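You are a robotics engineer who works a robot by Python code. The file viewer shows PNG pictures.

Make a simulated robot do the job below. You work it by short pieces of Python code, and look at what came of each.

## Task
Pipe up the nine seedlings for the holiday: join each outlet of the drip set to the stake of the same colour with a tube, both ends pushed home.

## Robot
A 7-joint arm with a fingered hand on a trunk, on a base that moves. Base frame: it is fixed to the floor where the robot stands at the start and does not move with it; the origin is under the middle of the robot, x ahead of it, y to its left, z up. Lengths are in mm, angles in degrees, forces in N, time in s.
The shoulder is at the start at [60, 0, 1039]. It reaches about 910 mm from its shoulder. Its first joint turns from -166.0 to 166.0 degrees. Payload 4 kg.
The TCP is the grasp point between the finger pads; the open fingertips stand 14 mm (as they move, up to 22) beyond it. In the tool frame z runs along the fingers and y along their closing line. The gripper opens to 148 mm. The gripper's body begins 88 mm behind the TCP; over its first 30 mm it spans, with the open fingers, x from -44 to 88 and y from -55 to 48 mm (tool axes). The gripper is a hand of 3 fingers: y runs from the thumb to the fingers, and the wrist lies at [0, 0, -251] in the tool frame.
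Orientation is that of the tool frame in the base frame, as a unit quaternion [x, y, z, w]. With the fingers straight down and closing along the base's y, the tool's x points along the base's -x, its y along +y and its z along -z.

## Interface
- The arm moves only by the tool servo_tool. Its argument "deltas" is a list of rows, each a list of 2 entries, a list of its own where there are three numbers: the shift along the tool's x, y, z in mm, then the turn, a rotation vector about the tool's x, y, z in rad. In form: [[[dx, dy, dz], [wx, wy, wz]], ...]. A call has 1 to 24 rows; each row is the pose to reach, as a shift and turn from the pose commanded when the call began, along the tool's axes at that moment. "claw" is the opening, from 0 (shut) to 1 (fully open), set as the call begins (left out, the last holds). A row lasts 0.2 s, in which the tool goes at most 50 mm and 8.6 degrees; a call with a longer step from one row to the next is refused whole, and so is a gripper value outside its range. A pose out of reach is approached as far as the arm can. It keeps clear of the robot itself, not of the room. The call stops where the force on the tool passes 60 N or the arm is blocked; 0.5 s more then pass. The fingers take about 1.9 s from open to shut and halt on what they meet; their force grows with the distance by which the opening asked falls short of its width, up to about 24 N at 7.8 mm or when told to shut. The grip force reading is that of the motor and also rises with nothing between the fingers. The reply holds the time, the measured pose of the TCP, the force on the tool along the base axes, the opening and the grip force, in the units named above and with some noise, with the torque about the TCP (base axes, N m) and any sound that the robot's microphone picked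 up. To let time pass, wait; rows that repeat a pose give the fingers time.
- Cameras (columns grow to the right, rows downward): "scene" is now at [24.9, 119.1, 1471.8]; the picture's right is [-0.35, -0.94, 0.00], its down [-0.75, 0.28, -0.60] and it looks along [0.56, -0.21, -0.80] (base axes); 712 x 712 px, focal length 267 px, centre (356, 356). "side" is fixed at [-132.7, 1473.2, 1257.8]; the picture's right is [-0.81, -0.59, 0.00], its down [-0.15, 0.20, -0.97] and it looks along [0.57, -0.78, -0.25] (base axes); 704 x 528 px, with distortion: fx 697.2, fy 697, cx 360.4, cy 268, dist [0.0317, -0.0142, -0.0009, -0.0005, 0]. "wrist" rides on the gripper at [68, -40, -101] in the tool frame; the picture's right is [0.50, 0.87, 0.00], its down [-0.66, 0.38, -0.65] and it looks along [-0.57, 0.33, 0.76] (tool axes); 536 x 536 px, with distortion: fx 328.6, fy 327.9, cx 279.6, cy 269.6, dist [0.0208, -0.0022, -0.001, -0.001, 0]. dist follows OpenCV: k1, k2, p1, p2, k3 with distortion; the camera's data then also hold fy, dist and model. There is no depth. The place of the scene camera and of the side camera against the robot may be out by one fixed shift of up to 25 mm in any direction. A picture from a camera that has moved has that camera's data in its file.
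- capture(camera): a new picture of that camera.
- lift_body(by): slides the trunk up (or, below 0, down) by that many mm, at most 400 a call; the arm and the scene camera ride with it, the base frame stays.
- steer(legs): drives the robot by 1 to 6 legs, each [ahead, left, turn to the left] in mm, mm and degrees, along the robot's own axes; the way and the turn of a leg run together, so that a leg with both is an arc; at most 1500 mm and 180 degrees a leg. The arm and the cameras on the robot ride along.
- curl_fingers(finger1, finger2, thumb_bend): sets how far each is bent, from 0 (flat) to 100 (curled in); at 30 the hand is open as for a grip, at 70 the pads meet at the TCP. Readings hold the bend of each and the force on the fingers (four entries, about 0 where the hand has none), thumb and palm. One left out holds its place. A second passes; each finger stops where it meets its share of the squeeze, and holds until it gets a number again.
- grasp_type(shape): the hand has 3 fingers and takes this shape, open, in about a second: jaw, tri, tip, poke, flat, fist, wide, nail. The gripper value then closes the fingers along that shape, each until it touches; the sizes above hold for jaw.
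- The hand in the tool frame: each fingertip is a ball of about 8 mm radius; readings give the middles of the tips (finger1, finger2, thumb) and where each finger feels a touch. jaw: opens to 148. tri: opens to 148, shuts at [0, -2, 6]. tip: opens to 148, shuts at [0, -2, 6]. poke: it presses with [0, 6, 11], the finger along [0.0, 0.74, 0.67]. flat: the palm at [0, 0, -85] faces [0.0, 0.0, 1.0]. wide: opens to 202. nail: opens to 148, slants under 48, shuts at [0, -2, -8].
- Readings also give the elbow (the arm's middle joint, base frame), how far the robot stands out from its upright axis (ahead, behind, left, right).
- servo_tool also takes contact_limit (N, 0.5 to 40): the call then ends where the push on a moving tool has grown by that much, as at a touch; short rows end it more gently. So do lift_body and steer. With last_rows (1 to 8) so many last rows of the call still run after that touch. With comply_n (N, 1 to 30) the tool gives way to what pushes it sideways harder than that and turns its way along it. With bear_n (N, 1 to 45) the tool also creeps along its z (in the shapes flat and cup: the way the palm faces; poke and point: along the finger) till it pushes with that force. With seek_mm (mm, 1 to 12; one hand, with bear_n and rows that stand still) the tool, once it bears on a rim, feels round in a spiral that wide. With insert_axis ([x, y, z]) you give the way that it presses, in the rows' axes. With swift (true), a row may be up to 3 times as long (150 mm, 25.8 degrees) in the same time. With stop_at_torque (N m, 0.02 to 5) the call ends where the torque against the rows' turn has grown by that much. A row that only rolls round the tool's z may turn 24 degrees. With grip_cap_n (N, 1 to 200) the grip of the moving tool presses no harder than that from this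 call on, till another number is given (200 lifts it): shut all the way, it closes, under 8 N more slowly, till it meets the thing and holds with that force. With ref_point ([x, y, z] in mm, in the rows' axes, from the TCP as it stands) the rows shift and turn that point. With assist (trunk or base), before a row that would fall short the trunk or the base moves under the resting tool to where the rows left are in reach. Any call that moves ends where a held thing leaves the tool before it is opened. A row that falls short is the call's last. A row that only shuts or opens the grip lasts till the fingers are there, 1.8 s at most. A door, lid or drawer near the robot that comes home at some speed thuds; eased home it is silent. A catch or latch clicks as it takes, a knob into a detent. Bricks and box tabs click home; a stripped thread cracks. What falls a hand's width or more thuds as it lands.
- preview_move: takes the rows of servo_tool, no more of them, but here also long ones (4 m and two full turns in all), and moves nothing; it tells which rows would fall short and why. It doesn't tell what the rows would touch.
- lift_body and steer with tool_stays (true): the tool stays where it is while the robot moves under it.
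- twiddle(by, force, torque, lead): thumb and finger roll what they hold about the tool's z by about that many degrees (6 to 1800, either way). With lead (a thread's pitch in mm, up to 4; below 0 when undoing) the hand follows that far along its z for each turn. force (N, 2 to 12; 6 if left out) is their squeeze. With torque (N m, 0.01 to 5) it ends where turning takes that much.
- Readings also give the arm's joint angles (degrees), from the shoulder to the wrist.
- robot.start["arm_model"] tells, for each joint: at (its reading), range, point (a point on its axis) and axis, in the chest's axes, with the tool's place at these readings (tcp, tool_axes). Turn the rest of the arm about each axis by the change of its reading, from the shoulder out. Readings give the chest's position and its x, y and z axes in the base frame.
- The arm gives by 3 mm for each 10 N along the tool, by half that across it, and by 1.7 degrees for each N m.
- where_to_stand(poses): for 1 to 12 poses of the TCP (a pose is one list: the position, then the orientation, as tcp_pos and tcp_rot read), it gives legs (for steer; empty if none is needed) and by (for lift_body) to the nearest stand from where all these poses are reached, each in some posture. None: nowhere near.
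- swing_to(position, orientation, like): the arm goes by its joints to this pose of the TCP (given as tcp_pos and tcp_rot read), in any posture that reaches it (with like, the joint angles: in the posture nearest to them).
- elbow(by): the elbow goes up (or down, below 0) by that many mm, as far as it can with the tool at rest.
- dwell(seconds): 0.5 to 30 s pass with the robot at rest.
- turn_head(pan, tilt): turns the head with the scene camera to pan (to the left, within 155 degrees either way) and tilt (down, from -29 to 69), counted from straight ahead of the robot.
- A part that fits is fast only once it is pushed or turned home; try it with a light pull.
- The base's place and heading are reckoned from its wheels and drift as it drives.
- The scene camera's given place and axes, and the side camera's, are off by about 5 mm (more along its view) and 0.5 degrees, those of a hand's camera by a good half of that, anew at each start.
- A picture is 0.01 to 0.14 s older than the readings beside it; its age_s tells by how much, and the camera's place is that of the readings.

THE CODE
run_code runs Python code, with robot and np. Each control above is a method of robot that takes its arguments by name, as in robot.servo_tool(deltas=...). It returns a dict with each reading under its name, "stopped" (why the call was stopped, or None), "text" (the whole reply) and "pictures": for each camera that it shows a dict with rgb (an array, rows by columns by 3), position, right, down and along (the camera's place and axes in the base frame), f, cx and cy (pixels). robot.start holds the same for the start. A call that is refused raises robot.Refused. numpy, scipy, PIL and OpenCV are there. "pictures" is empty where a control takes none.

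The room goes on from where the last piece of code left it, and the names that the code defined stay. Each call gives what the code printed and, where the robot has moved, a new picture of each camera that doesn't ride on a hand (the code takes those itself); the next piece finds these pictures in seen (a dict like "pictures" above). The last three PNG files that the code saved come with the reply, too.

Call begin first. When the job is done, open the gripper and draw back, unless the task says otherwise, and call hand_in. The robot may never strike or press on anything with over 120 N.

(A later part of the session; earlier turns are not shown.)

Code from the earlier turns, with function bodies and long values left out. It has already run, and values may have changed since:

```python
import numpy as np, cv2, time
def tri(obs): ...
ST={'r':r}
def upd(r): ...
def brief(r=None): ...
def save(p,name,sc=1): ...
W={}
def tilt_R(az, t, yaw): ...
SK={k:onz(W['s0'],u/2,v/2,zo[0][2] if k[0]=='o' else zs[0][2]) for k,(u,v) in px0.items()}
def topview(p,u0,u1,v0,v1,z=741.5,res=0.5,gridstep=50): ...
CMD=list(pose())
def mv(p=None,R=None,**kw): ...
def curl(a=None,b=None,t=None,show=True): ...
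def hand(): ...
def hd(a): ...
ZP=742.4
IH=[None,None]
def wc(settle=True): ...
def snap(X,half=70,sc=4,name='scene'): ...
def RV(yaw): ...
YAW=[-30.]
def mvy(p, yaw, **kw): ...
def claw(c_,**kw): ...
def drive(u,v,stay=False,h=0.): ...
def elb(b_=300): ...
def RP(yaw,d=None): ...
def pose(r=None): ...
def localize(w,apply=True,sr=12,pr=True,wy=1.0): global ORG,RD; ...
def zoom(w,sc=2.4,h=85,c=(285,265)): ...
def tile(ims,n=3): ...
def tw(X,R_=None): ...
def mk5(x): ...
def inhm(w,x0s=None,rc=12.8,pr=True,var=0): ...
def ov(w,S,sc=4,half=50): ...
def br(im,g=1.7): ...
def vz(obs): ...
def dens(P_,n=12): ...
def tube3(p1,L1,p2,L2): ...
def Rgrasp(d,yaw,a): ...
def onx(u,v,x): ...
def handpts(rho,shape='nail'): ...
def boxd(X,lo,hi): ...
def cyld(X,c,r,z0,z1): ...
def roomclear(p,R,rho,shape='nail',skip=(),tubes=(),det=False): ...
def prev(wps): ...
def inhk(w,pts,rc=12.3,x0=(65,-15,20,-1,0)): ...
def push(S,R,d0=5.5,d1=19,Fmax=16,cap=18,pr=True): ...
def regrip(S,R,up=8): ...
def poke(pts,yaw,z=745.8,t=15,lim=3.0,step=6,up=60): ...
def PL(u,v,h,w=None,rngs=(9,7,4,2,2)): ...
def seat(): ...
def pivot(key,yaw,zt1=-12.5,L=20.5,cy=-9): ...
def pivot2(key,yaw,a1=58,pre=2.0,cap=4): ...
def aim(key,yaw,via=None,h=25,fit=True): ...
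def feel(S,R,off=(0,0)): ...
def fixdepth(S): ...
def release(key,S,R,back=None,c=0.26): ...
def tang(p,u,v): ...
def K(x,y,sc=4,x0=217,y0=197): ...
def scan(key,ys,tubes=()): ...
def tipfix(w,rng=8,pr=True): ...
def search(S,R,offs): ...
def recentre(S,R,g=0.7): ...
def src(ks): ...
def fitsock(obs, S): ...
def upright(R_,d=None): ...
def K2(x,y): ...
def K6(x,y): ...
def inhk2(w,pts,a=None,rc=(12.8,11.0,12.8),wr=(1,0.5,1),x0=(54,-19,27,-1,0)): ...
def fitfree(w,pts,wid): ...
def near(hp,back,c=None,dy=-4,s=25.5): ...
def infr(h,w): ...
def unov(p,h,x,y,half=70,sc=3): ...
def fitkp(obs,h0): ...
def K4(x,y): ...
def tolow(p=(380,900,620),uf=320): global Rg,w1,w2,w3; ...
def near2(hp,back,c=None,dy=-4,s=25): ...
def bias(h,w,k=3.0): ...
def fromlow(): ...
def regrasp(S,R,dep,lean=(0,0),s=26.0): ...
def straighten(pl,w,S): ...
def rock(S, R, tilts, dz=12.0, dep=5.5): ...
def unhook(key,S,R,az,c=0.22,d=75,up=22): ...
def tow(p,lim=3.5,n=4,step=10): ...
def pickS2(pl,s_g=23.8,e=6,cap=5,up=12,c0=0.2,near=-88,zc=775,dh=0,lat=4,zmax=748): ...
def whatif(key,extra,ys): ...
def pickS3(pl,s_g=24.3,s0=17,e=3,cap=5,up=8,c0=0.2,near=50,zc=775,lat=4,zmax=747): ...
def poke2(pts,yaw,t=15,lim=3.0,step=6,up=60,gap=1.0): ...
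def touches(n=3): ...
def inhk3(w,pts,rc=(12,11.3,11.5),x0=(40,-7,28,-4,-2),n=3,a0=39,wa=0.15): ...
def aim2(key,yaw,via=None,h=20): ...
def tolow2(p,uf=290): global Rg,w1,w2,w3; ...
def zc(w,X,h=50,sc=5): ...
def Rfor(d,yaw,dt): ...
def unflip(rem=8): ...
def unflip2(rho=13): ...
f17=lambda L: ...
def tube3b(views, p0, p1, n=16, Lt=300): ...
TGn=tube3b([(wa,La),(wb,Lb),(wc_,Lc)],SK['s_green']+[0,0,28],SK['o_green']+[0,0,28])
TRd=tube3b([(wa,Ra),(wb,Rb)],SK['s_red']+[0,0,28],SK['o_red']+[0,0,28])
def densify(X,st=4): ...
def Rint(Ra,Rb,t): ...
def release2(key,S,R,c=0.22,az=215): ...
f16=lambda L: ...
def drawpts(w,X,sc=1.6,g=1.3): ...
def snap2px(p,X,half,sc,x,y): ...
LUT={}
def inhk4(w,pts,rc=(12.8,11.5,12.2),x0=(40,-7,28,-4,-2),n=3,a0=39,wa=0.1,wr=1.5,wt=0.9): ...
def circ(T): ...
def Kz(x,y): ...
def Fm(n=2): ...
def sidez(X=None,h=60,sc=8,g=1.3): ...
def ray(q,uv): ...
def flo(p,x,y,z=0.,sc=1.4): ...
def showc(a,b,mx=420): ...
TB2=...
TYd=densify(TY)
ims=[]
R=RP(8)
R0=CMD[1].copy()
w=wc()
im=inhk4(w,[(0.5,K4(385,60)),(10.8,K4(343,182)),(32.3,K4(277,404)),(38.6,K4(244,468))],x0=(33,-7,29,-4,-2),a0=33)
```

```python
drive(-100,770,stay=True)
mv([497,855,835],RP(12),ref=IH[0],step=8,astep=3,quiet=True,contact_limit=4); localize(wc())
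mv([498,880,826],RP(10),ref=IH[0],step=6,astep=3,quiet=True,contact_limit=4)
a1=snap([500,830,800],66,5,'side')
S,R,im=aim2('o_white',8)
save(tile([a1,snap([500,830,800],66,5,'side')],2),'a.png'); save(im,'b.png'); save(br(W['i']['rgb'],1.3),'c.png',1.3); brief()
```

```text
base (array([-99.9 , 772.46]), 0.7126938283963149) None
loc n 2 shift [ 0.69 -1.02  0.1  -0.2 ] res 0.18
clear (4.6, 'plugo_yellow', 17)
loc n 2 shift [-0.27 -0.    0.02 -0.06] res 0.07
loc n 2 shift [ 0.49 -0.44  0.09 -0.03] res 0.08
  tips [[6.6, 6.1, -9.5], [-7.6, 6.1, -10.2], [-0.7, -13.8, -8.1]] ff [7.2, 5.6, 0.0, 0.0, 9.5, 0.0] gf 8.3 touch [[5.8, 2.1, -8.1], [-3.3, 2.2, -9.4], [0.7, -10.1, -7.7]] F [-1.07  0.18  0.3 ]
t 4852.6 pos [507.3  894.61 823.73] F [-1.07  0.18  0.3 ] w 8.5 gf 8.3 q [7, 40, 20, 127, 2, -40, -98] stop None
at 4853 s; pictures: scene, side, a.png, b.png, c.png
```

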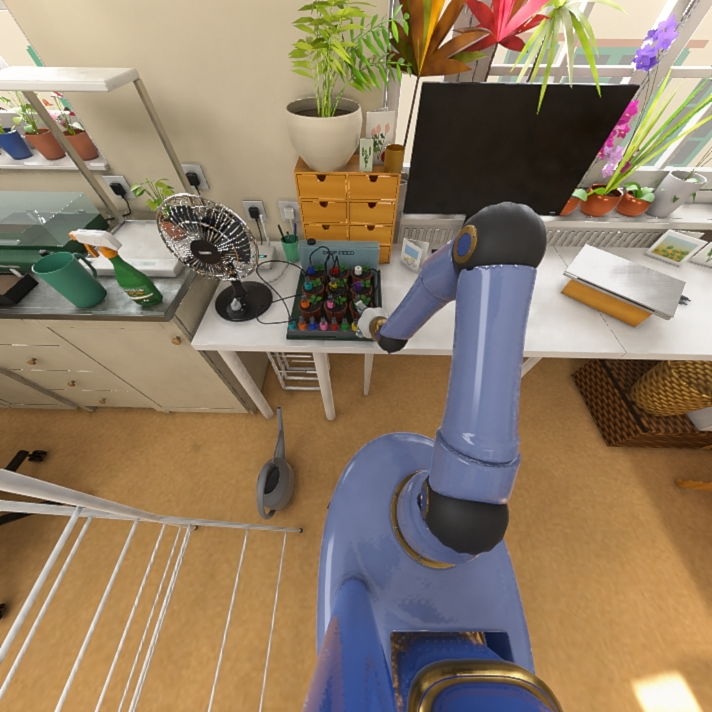

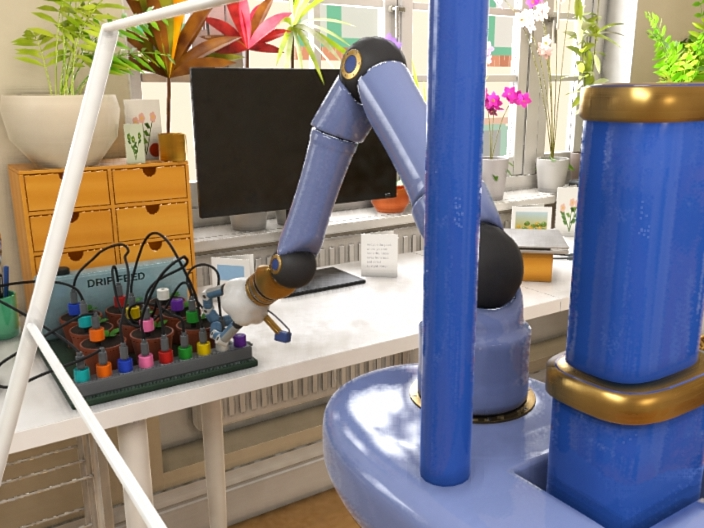

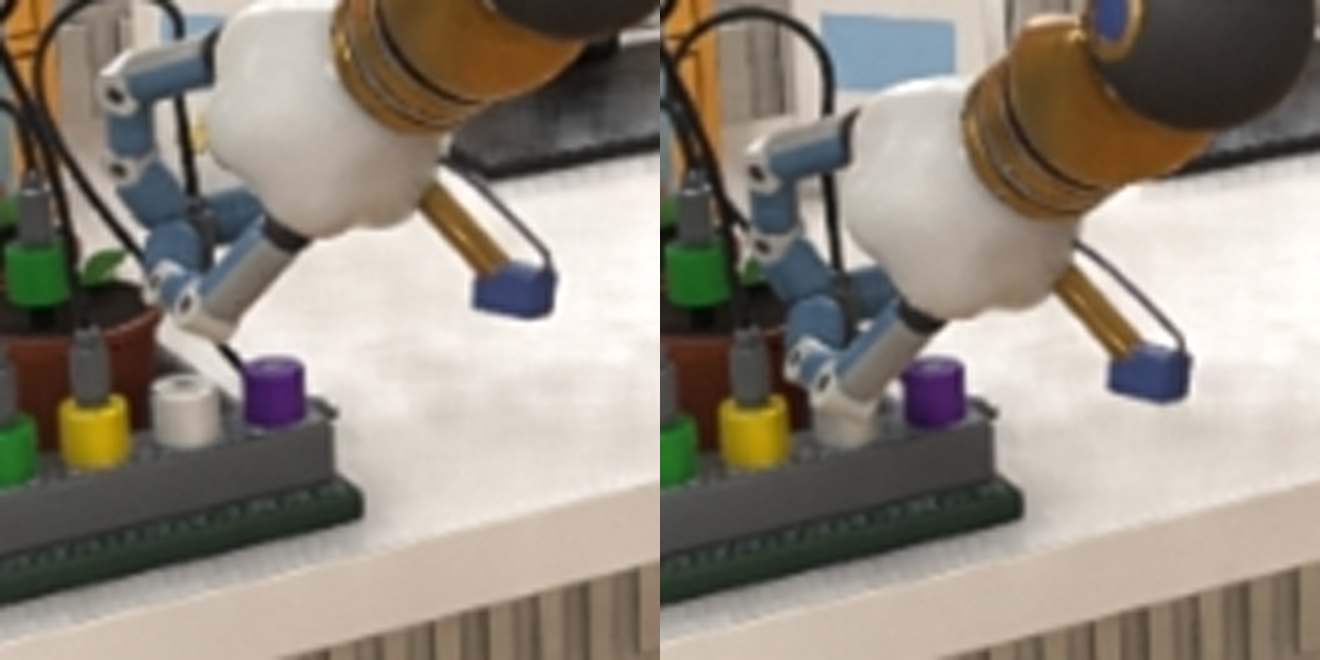

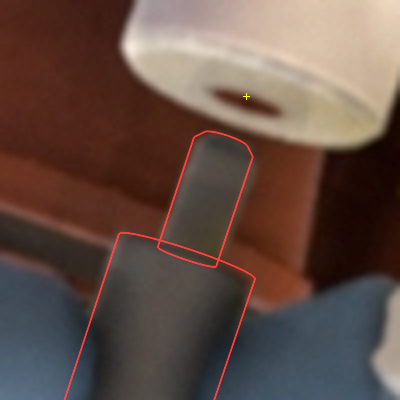

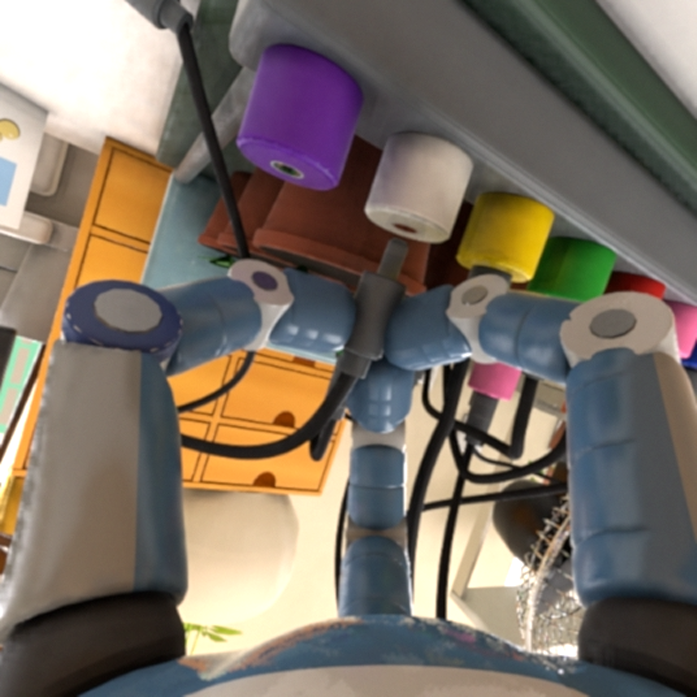

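```python
print(tw(IH[0])-S)
e,im=feel(S+np.array([0,0.5,0]),R); hand(); save(im,'a.png')
```

```text
[0.24 0.2  4.2 ]
t 4855.6 pos [507.68 895.22 817.53] F [ 0.37 -0.82  1.2 ] w 8.2 gf 11.8 q [7, 41, 20, 127, 3, -41, -99] stop stopped in row 12: the force on the tool changed by as much as was asked; the commanded pose now lies on the row's line, as far along as the tool got 
tip [ 0.62  0.26 -1.98] F [ 0.37 -0.82  1.2 ]
  tips [[7.0, 7.5, -9.5], [-6.3, 6.1, -10.1], [-0.7, -13.8, -8.1]] ff [7.6, 6.4, 0.0, 0.0, 10.5, 0.1] gf 8.4 touch [[4.2, 3.2, -9.0], [-3.1, 1.9, -11.2], [1.4, -11.5, -7.8]] F [0.  0.  0.8]
at 4856 s; pictures: scene, side, a.png
```

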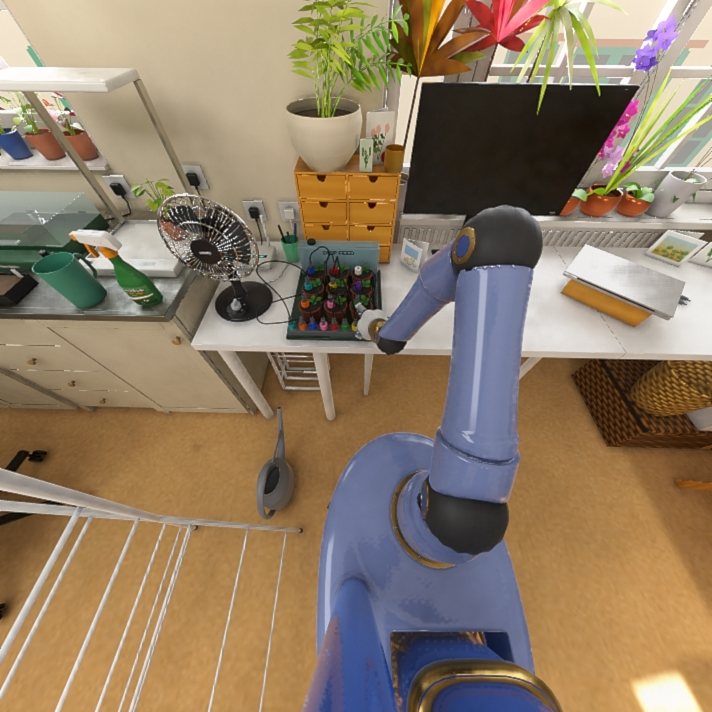

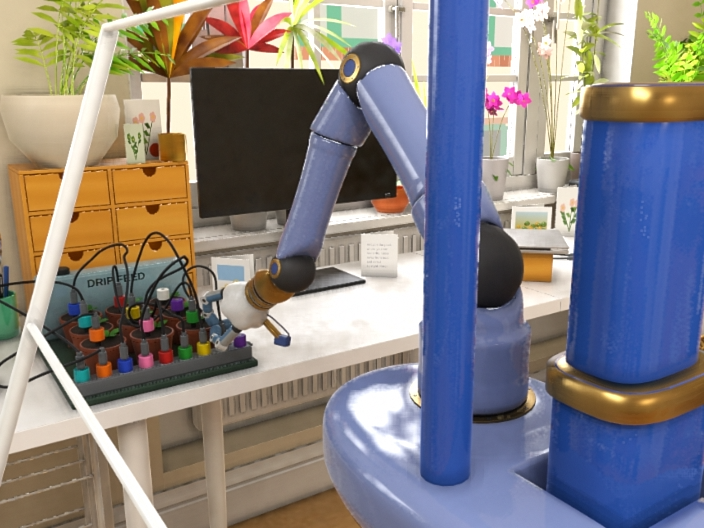

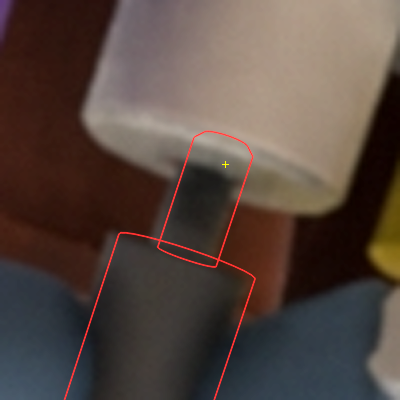

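```python
recentre(S,R)
ok=push(S,R,cap=16)
w=wc(); save(tile([br(ov(w,S),1.6),br(zoom(w,2.4,85,(285,255)),1.6)],2),'a.png')
```

```text
['heard: snap']
snap [(5.5, -4.6, 3.3), (7.0, -5.6, 5.5), (8.5, -6.2, 7.6), (10.0, -7.8, 11.3), (11.5, -10.0, 6.6), (13.0, -11.2, 8.7), (14.5, -11.6, 13.5)] F [ 0.3 -1.4 13.5]
  tips [[5.5, 6.6, -9.7], [-5.9, 5.8, -11.1], [-0.7, -13.8, -8.1]] ff [16.2, 17.8, 0.0, 0.0, 18.1, 0.1] gf 15.8 touch [[3.0, 3.5, -7.9], [-2.1, 2.7, -9.3], [0.6, -11.7, -9.0]] F [ 0.3 -1.4 13.5]
at 4862 s; pictures: scene, side, a.png
```

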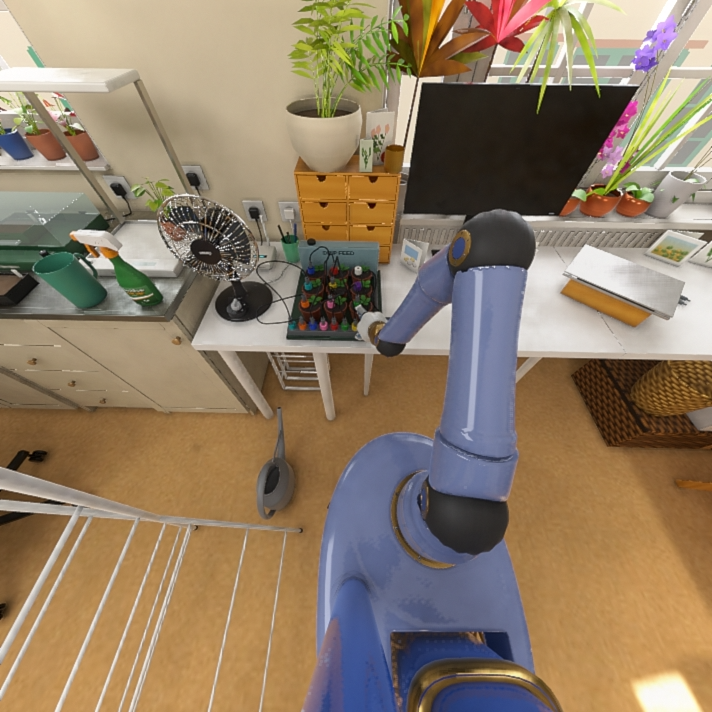

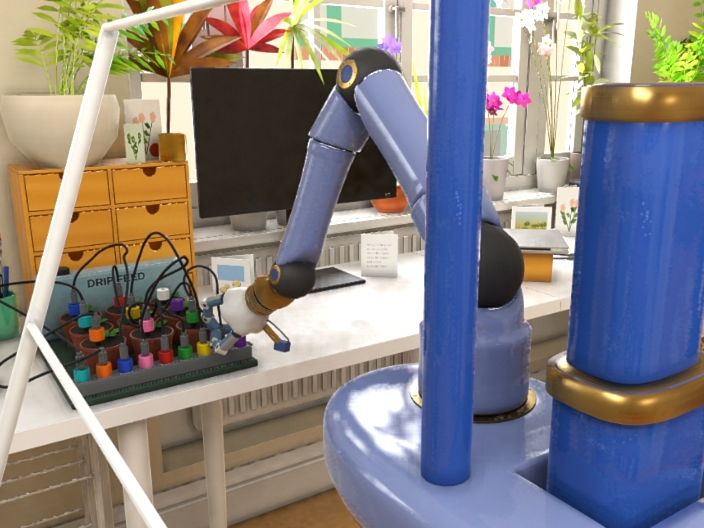

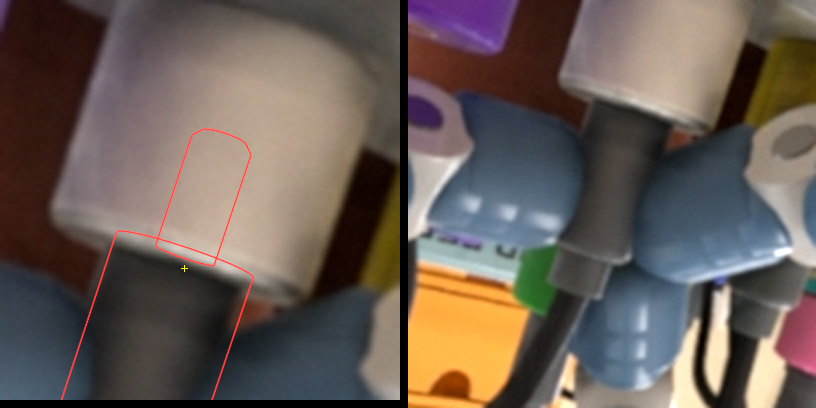

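```python
r=release2('o_white',S,R)
a1=snap([500,830,800],82,4,'side')
if not r['stopped']:
    R0=CMD[1].copy(); R1=RV(0)
    r=mv([425,770,900],Rint(R0,R1,0.4),step=15,astep=3,quiet=True); elb(200)
    r=mv([450,730,960],R1,step=15,astep=3); YAW[0]=0; elb(200)
save(tile([a1,snap([520,830,800],82,4,'side')],2),'a.png')
```

```text
t 4870.1 pos [420.11 829.51 846.43] F [ 0.03 -0.31  0.6 ] w 32.7 gf 0.0 q [18, 30, 19, 146, -10, -48, -92] stop None 
t 4873.6 pos [426.16 769.85 899.13] F [ 0.59 -0.83  1.3 ] w 32.7 gf 0.0 q [37, 15, 34, 131, 30, 5, -129] stop None 
t 4876.6 pos [449.46 732.09 960.93] F [ 0.27  0.12 -0.5 ] w 32.7 gf 0.0 q [7, 26, 3, 89, -2, 65, -93] stop None 
t 4877.1 pos [449.55 732.13 960.83] F [-0.05 -0.13 -0.5 ] w 32.7 gf 0.0 q [7, 26, 3, 89, -2, 65, -93] stop None
at 4877 s; pictures: scene, side, a.png
```

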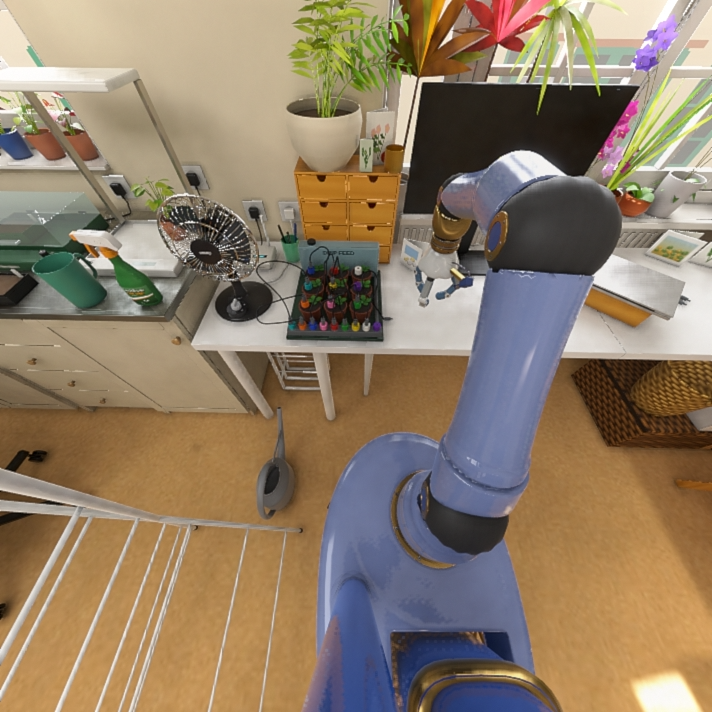

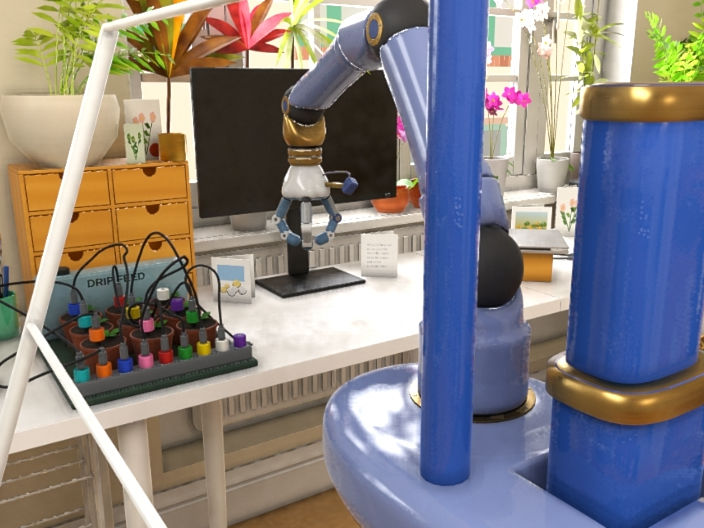

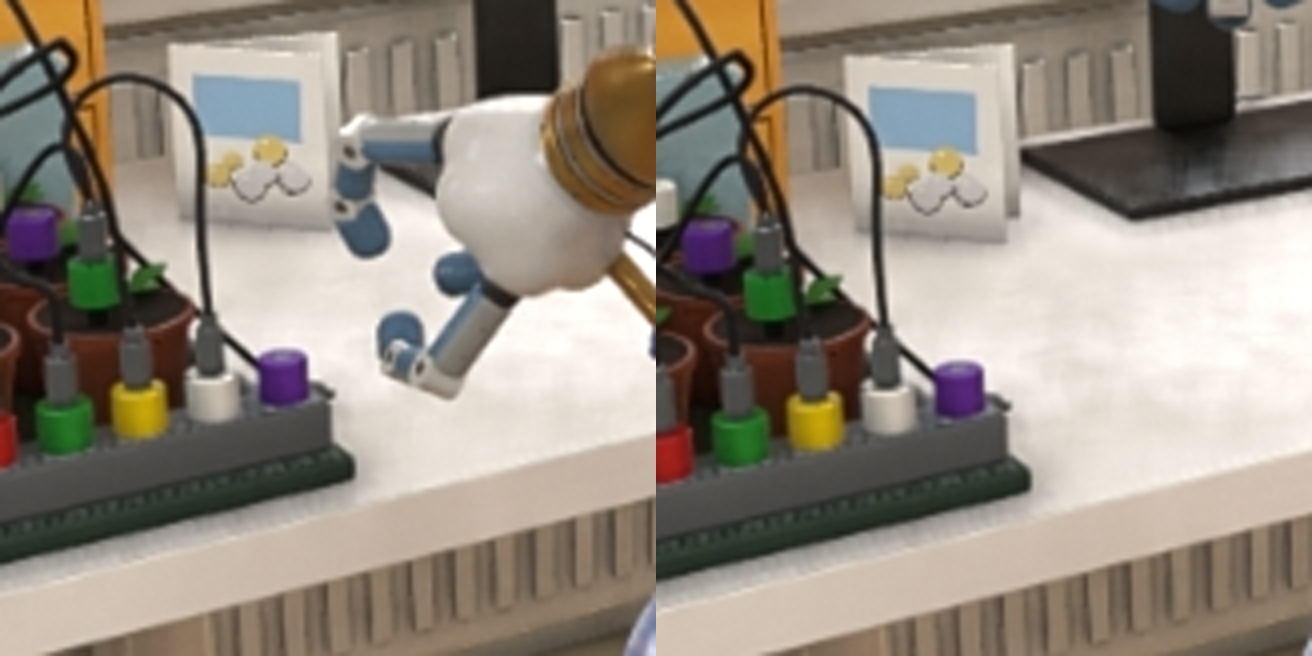

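```python
drive(30,660,stay=True)
mvy([500,700,950],40,quiet=True,claw=0.8); claw(0.8); w1=wc(); localize(w1); w1=wc()
mvy([610,710,950],75,quiet=True); w2=wc(); brief()
save(br(w1['rgb'],1.2),'b.png',1.6); save(br(w2['rgb'],1.2),'c.png',1.6)
save(topview(w1,430,680,680,930,res=0.35,z=ZP),'a.png')
```

```text
base (array([ 31.11, 652.66]), 0.7664228680692631) None
loc n 3 shift [ 1.08 -1.7  -0.04 -0.52] res 0.17
t 4887.1 pos [611.76 707.9  949.96] F [0.09 0.04 0.5 ] w 116.1 gf 0.1 q [6, 32, 16, 82, -9, 67, -152] stop None
at 4887 s; pictures: scene, side, b.png, c.png, a.png
```

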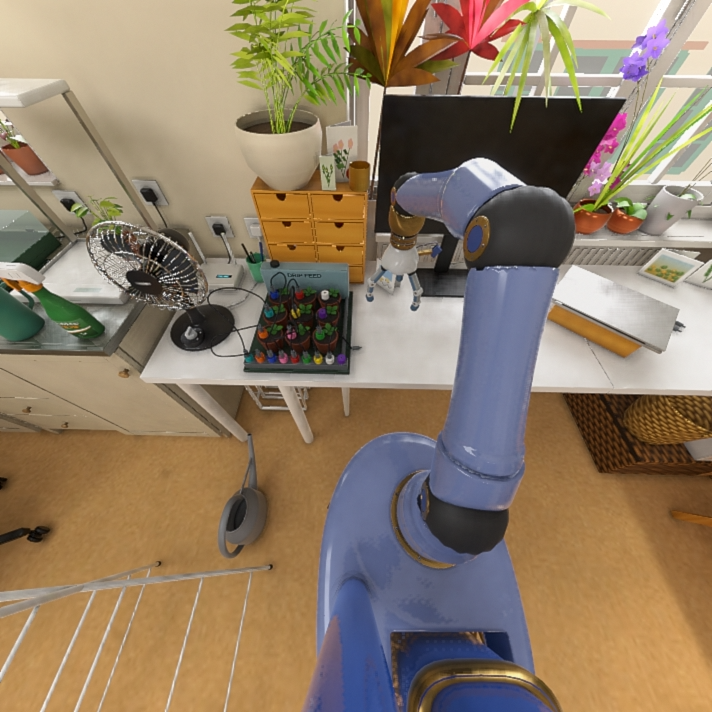

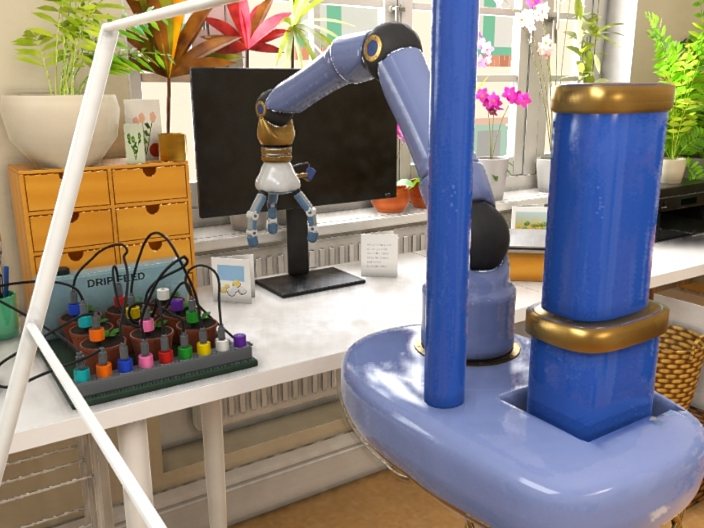

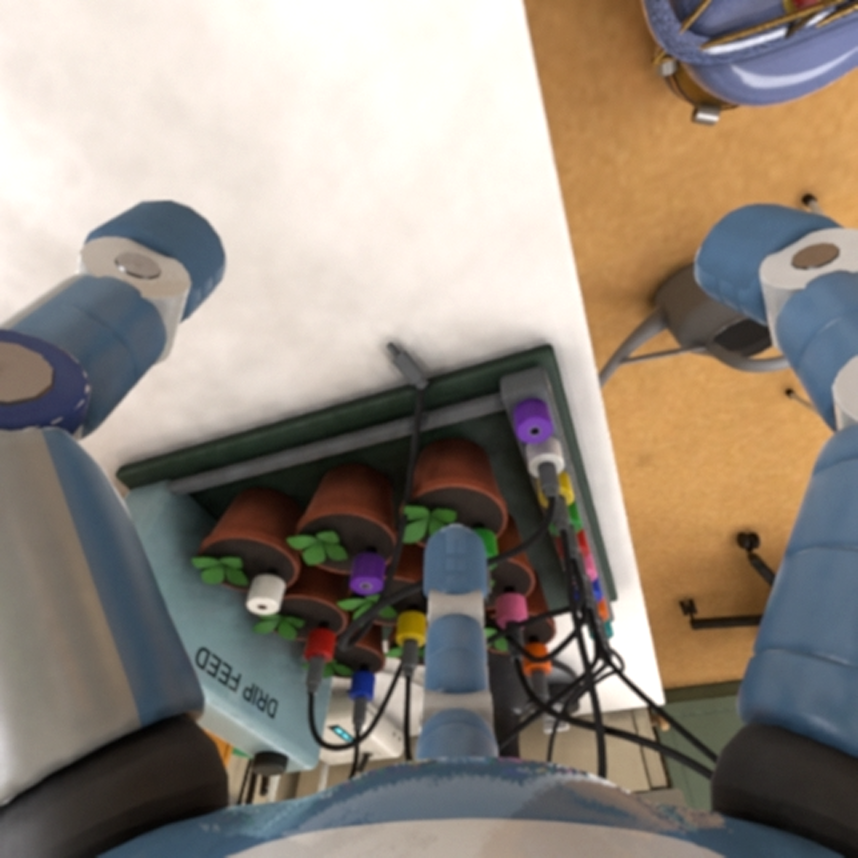

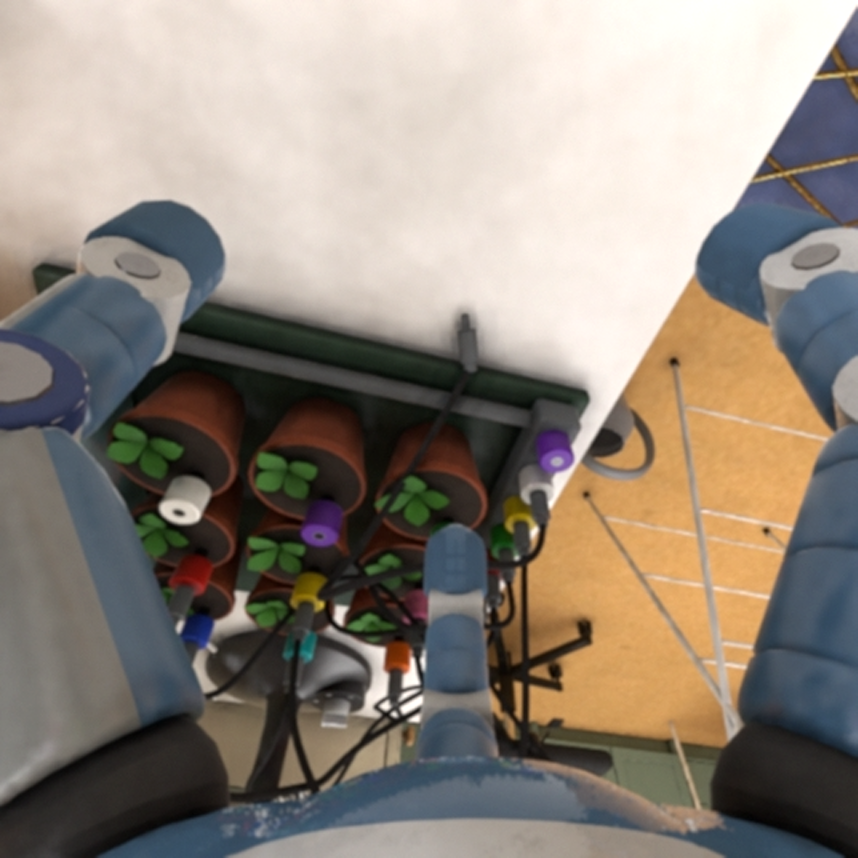

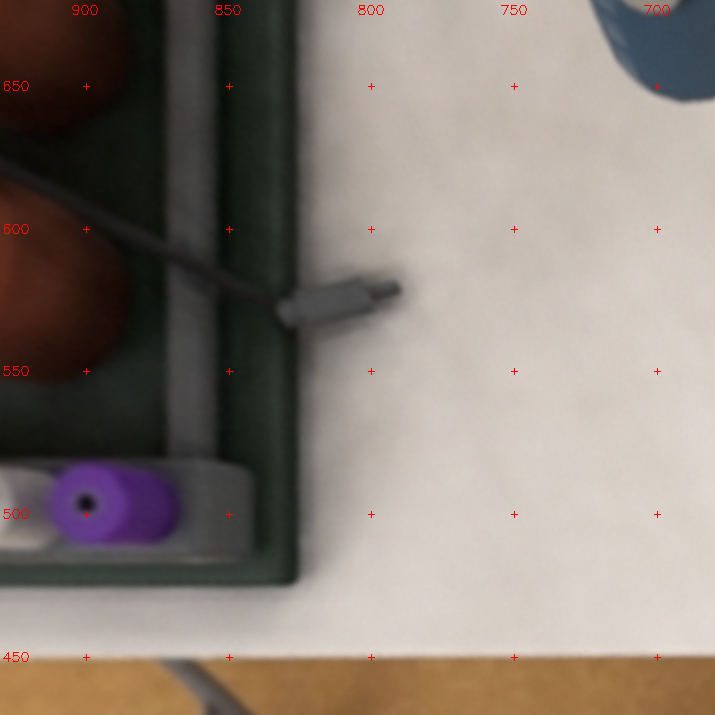

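```python
Wb=f16([(422,388),(417,430),(408,490),(398,550),(383,595),(360,625),(345,640),(352,628),(385,602),(420,586),(460,572),(495,558),(530,542),(548,520),(552,497)])
Wc=f16([(468,372),(445,412),(410,470),(375,525),(345,565),(327,585),(324,594),(345,587),(385,577),(425,571),(460,567),(500,563),(530,555),(543,538),(543,520)])
TW=tube3b([(w1,Wb),(w2,Wc)],np.array([571,826,746.]),SK['o_white']+[0,0,28],n=16); print(TW.round(0))
print(tri([(w1,*f16([(391,345)])[0]),(w2,*f16([(465,314)])[0])]),tri([(w1,*f16([(422,386)])[0]),(w2,*f16([(469,370)])[0])]))
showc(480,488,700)
```

```text
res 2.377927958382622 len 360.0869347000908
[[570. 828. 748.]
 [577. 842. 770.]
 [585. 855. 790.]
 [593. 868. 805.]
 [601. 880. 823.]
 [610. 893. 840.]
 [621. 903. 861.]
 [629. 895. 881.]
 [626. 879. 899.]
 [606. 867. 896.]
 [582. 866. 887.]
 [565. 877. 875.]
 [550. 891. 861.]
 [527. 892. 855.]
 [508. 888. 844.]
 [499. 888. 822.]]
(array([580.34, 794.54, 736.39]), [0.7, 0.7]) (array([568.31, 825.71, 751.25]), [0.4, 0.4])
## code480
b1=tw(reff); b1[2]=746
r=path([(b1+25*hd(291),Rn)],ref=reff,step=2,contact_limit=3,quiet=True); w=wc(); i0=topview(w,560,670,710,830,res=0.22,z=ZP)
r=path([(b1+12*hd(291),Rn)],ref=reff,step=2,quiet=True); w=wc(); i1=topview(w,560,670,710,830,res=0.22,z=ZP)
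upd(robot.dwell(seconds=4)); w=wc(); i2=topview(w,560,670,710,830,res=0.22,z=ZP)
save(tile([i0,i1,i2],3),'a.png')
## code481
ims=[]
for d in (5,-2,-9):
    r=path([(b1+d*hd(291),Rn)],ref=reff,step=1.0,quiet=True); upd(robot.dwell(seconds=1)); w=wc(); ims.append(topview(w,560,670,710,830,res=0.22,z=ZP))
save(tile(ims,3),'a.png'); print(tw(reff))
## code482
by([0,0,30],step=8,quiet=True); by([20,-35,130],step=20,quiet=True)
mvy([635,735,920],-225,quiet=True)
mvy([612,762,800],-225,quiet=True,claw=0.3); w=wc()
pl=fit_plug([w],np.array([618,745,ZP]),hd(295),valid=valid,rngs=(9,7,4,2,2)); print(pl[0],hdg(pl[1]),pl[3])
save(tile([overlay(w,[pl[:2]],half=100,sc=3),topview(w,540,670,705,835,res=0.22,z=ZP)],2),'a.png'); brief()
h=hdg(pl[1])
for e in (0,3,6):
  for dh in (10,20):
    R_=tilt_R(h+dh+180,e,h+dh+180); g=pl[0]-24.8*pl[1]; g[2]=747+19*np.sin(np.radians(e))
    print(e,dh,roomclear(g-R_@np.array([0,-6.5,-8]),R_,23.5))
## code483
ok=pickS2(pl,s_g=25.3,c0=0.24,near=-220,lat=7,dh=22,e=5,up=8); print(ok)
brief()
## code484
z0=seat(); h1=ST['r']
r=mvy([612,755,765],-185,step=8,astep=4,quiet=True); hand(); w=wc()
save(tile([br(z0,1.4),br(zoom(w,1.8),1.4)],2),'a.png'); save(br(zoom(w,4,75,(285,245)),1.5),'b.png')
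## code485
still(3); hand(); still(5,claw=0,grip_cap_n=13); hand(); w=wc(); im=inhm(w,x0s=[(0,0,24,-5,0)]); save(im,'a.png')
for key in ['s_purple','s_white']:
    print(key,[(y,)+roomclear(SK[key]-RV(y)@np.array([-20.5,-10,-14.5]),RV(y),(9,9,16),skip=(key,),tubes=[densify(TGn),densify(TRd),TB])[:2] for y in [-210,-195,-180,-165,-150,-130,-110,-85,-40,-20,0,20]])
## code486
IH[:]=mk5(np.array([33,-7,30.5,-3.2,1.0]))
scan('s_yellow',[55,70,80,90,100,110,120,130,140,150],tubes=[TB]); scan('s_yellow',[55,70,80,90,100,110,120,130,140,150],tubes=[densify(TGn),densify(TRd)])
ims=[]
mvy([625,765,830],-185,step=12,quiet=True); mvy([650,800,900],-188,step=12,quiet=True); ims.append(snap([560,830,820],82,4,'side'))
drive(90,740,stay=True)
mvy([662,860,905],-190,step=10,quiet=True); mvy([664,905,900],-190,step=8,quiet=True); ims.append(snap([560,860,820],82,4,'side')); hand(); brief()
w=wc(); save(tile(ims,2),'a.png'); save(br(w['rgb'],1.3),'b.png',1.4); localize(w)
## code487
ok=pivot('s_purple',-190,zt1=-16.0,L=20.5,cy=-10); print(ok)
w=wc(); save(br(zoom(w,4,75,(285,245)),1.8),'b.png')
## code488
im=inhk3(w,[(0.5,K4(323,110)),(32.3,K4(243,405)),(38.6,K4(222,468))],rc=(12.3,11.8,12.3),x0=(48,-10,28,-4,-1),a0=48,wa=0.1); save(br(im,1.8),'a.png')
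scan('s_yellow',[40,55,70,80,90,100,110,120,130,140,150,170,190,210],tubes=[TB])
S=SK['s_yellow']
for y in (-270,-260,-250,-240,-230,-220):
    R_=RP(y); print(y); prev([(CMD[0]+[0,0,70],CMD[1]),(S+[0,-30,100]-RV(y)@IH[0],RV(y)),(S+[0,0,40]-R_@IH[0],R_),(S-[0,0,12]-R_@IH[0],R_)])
at 4887 s; pictures: none, as the robot has not moved
```

```python
TGd=densify(TGn); TRdd=densify(TRd); TUB=[TB2,TYd,TGd,TRdd]
for key in ['s_purple','s_white']:
    print(key,[(y_,)+min([roomclear(SK[key]-RV(y_)@np.array([-20.5,-9,zt]),RV(y_),(9,9,16),skip=(key,),tubes=TUB)[:2] for zt in (0,-16)]) for y_ in [20,40,55,70,85,100,115,130,150,170]])
for a_ in (33,45):
    IH[:]=mk5(np.array([a_,-7,30,-3.6,-1.0])); print(a_)
    scan('s_white',[30,45,55,70,85,100,110,120,135,150],tubes=TUB)
```

```text
s_purple [(20, -12.0, 'tube2'), (40, 2.2, 'plugs_green'), (55, -1.2, 'tube2'), (70, -4.4, 'tube2'), (85, -8.1, 'tube2'), (100, -5.2, 'tube2'), (115, 1.9, 'tube2'), (130, 10.6, 'tube2'), (150, 15.7, 'pots_purple'), (170, 15.7, 'pots_purple')]
s_white [(20, 6.0, 's_purple'), (40, 8.3, 's_purple'), (55, 15.7, 'pots_white'), (70, 15.7, 'pots_white'), (85, 8.0, 'tank'), (100, 3.2, 'tank'), (115, 1.8, 'tank'), (130, 3.9, 'tank'), (150, 12.0, 'tank'), (170, -5.4, 'tank')]
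33
[(30, 4.1, 's_purple', 8, -6.6), (45, 10.7, 's_purple', 8, 4.6), (55, 19.3, 's_purple', 8, 13.0), (70, 9.8, 'tank', 34, 4.1), (85, 0.6, 'tank', 34, -6.2), (100, -5.1, 'tank', 34, -12.5), (110, -12.3, 'tank', 52, -14.1), (120, -28.1, 'tank', 52, -28.1), (135, -26.3, 'tank', 52, -26.3), (150, -67.5, 'drawers', 43, -67.5)]
45
[(30, 6.5, 's_purple', 8, -1.1), (45, 13.4, 's_purple', 8, 7.5), (55, 20.5, 'tank', 34, 16.1), (70, 9.1, 'tank', 34, 3.3), (85, 0.7, 'tank', 34, -6.1), (100, -4.1, 'tank', 34, -11.4), (110, -12.8, 'tank', 52, -12.8), (120, -28.5, 'tank', 52, -28.5), (135, -26.7, 'tank', 52, -26.7), (150, -51.0, 'drawers', 43, -51.0)]
at 4887 s; pictures: none, as the robot has not moved
```

```python
mvy([590,720,900],-39,quiet=True)
upd(robot.grasp_type(shape='tri'))
for c_ in (0.4,0.3,0.22,0.15,0.1):
    claw(c_); r=ST['r']; print(c_,r['fingertips'],[ (k_,r[k_]) for k_ in r if 'bend' in k_ or 'curl' in k_])
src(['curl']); print(LUT[0.3]); print([k_ for k_ in r.keys()])
```

```text
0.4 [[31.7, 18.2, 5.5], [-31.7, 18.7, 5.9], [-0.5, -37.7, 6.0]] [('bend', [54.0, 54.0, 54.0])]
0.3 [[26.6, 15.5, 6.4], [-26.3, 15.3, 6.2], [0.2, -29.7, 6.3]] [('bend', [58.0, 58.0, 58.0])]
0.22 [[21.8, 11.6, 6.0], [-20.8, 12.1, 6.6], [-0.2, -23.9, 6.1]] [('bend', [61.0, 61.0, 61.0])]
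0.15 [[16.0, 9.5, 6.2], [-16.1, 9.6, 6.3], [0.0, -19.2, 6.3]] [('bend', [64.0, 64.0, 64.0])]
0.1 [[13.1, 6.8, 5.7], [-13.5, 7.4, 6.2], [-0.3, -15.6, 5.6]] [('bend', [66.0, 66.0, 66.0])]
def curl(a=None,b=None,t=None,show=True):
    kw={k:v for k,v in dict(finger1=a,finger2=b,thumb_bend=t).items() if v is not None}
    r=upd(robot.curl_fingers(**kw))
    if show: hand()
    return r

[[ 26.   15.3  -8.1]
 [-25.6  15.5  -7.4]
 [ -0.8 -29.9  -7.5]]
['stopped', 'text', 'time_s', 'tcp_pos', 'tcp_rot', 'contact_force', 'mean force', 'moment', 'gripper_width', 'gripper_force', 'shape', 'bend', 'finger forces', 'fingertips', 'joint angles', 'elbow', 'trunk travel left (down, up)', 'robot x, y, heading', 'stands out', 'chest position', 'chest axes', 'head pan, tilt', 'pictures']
at 4901 s; pictures: scene, side
```

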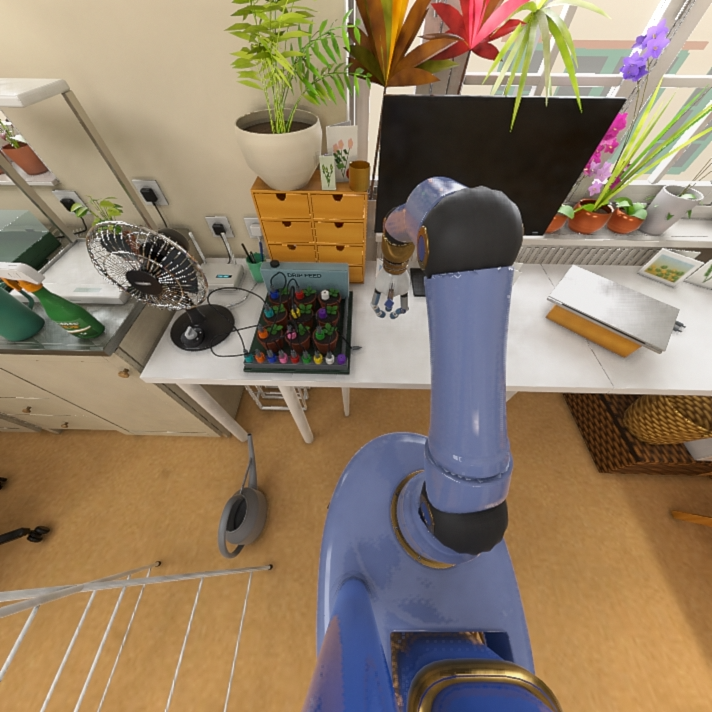

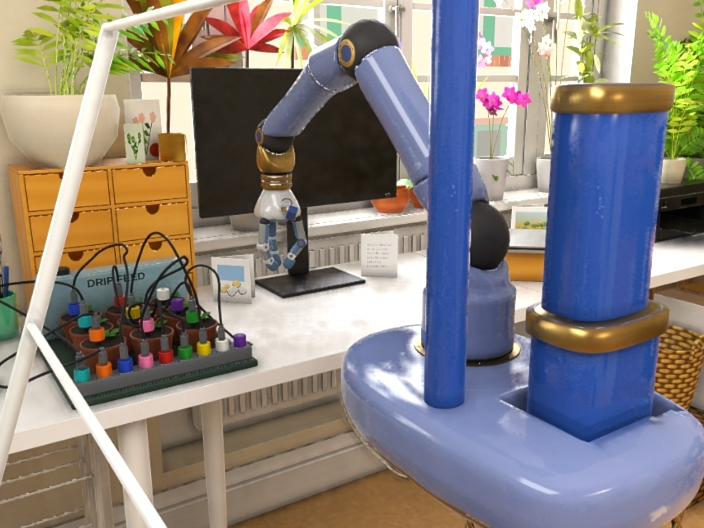

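```python
claw(0.22); ims=[]
for b_ in (85,100,45):
    r=curl(a=b_,show=False); r=curl(a=b_,show=False); print(b_,r['fingertips'],r['bend'],r['finger forces']); ims.append(snap(pose()[0]+[0,0,35],40,6,'side'))
save(tile(ims,3),'a.png')
```

```text
85 [[-11.6, -7.0, -17.2], [-21.0, 12.1, 6.1], [-1.0, -23.8, 6.3]] [85.0, 61.0, 62.0] [0.0, 0.0, 0.1, 0.0, 0.0, 0.1]
100 [[-18.4, -10.3, -46.9], [-21.0, 12.1, 6.1], [-1.0, -23.8, 6.3]] [100.0, 61.0, 36.0] [0.0, 0.0, 0.1, 0.1, 0.0, 0.0]
45 [[46.4, 27.2, 6.9], [-21.0, 12.1, 6.1], [-1.0, -23.8, 6.3]] [45.0, 61.0, 61.0] [0.0, 0.0, 0.0, 0.0, 0.0, 0.1]
at 4909 s; pictures: scene, side, a.png
```

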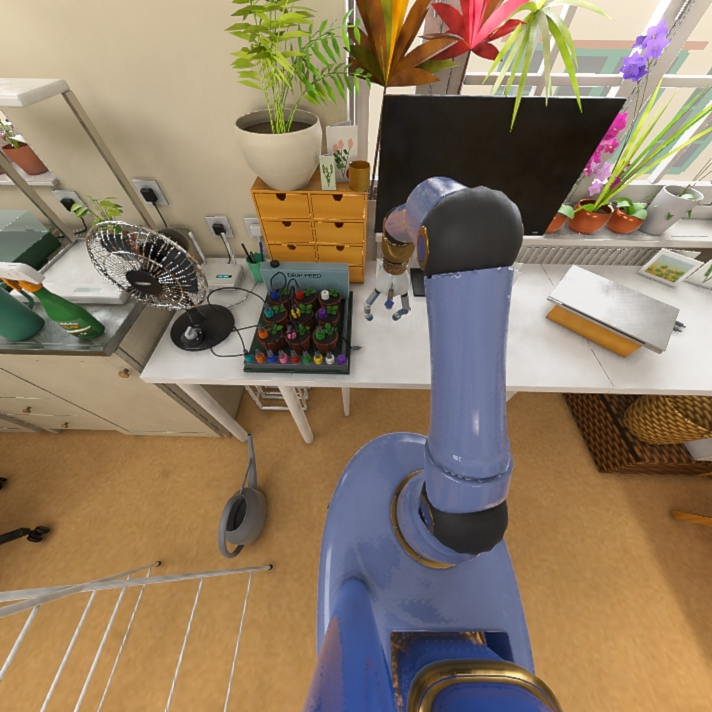

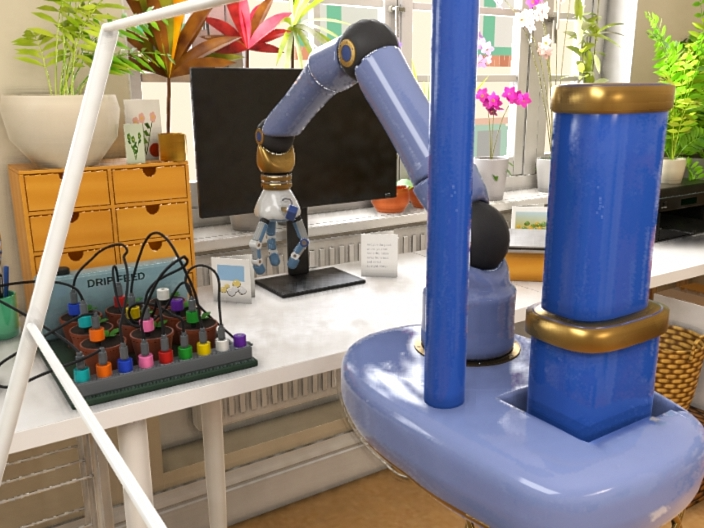

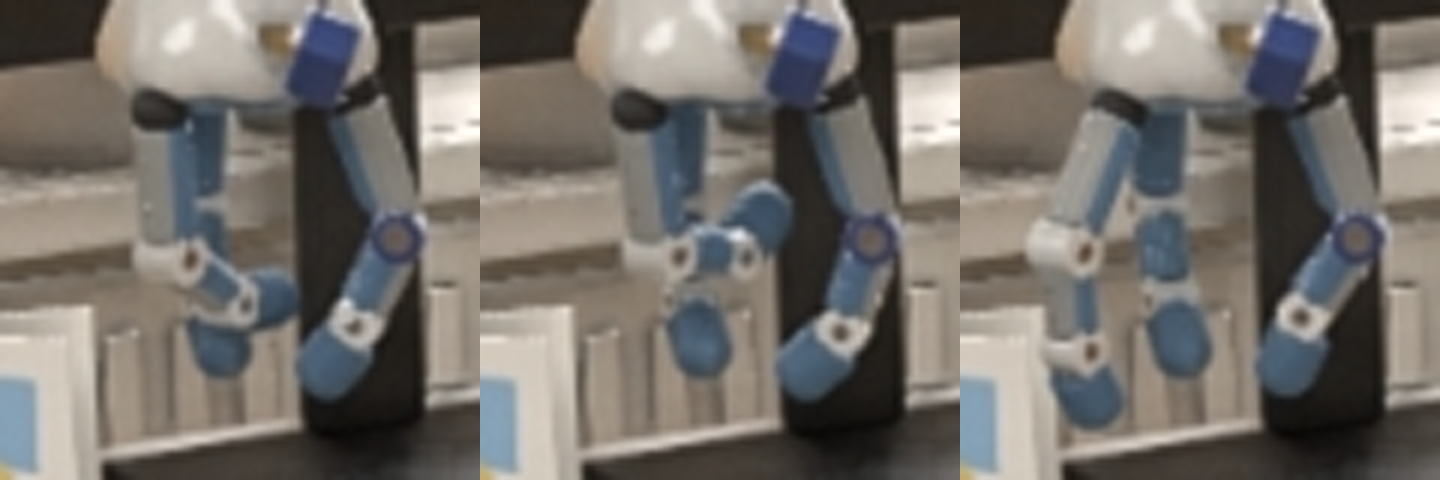

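```python
claw(0.22,grip_cap_n=200); curl(a=100,show=False); curl(a=100,show=True)
hP=284.; yawV=hP-180-150   # finger 1 towards the plug's rear
Rv=tilt_R(hP,8,yawV); YAW[0]=yawV
pp=np.array([574.2,810.5,745.5]); refV=np.r_[7.4*hd(210)[:2],6.0]
print(Rv@np.r_[hd(30)[:2],0], Rv@np.r_[hd(210)[:2],0])
mv(pp+[0,-35,110],Rv,ref=refV,step=15,quiet=True)
r=mv(pp+[0,-12,30],Rv,ref=refV,step=8,contact_limit=3,quiet=True); w=wc(); brief(); hand()
P0=np.array([[580.3,794.5,738],[568.3,825.7,751.3],pp])
save(drawpts(w,P0,sc=1.6),'a.png'); save(snap([560,830,800],60,6,'side'),'b.png')
```

```text
tips [[-18.2, -10.0, -45.2], [-21.2, 12.4, 5.5], [0.0, -25.2, 5.2]] ff [0.1, 0.1, 0.0, 0.0, 0.1, 0.1] gf 0.1 touch None F [-0.17  0.36  0.6 ]
[-0.24  0.96  0.14] [ 0.24 -0.96 -0.14]
t 4918.3 pos [572.64 804.49 782.26] F [ 0.59 -1.05 -0.9 ] w 41.1 gf 0.0 q [-14, 43, -2, 95, 14, 43, -41] stop None 
  tips [[-18.2, -10.0, -45.2], [-21.2, 12.4, 5.5], [0.0, -25.2, 5.2]] ff [0.0, 0.1, 0.0, 0.0, 0.0, 0.1] gf 0.0 touch None F [ 0.59 -1.05 -0.9 ]
at 4918 s; pictures: scene, side, a.png, b.png
```

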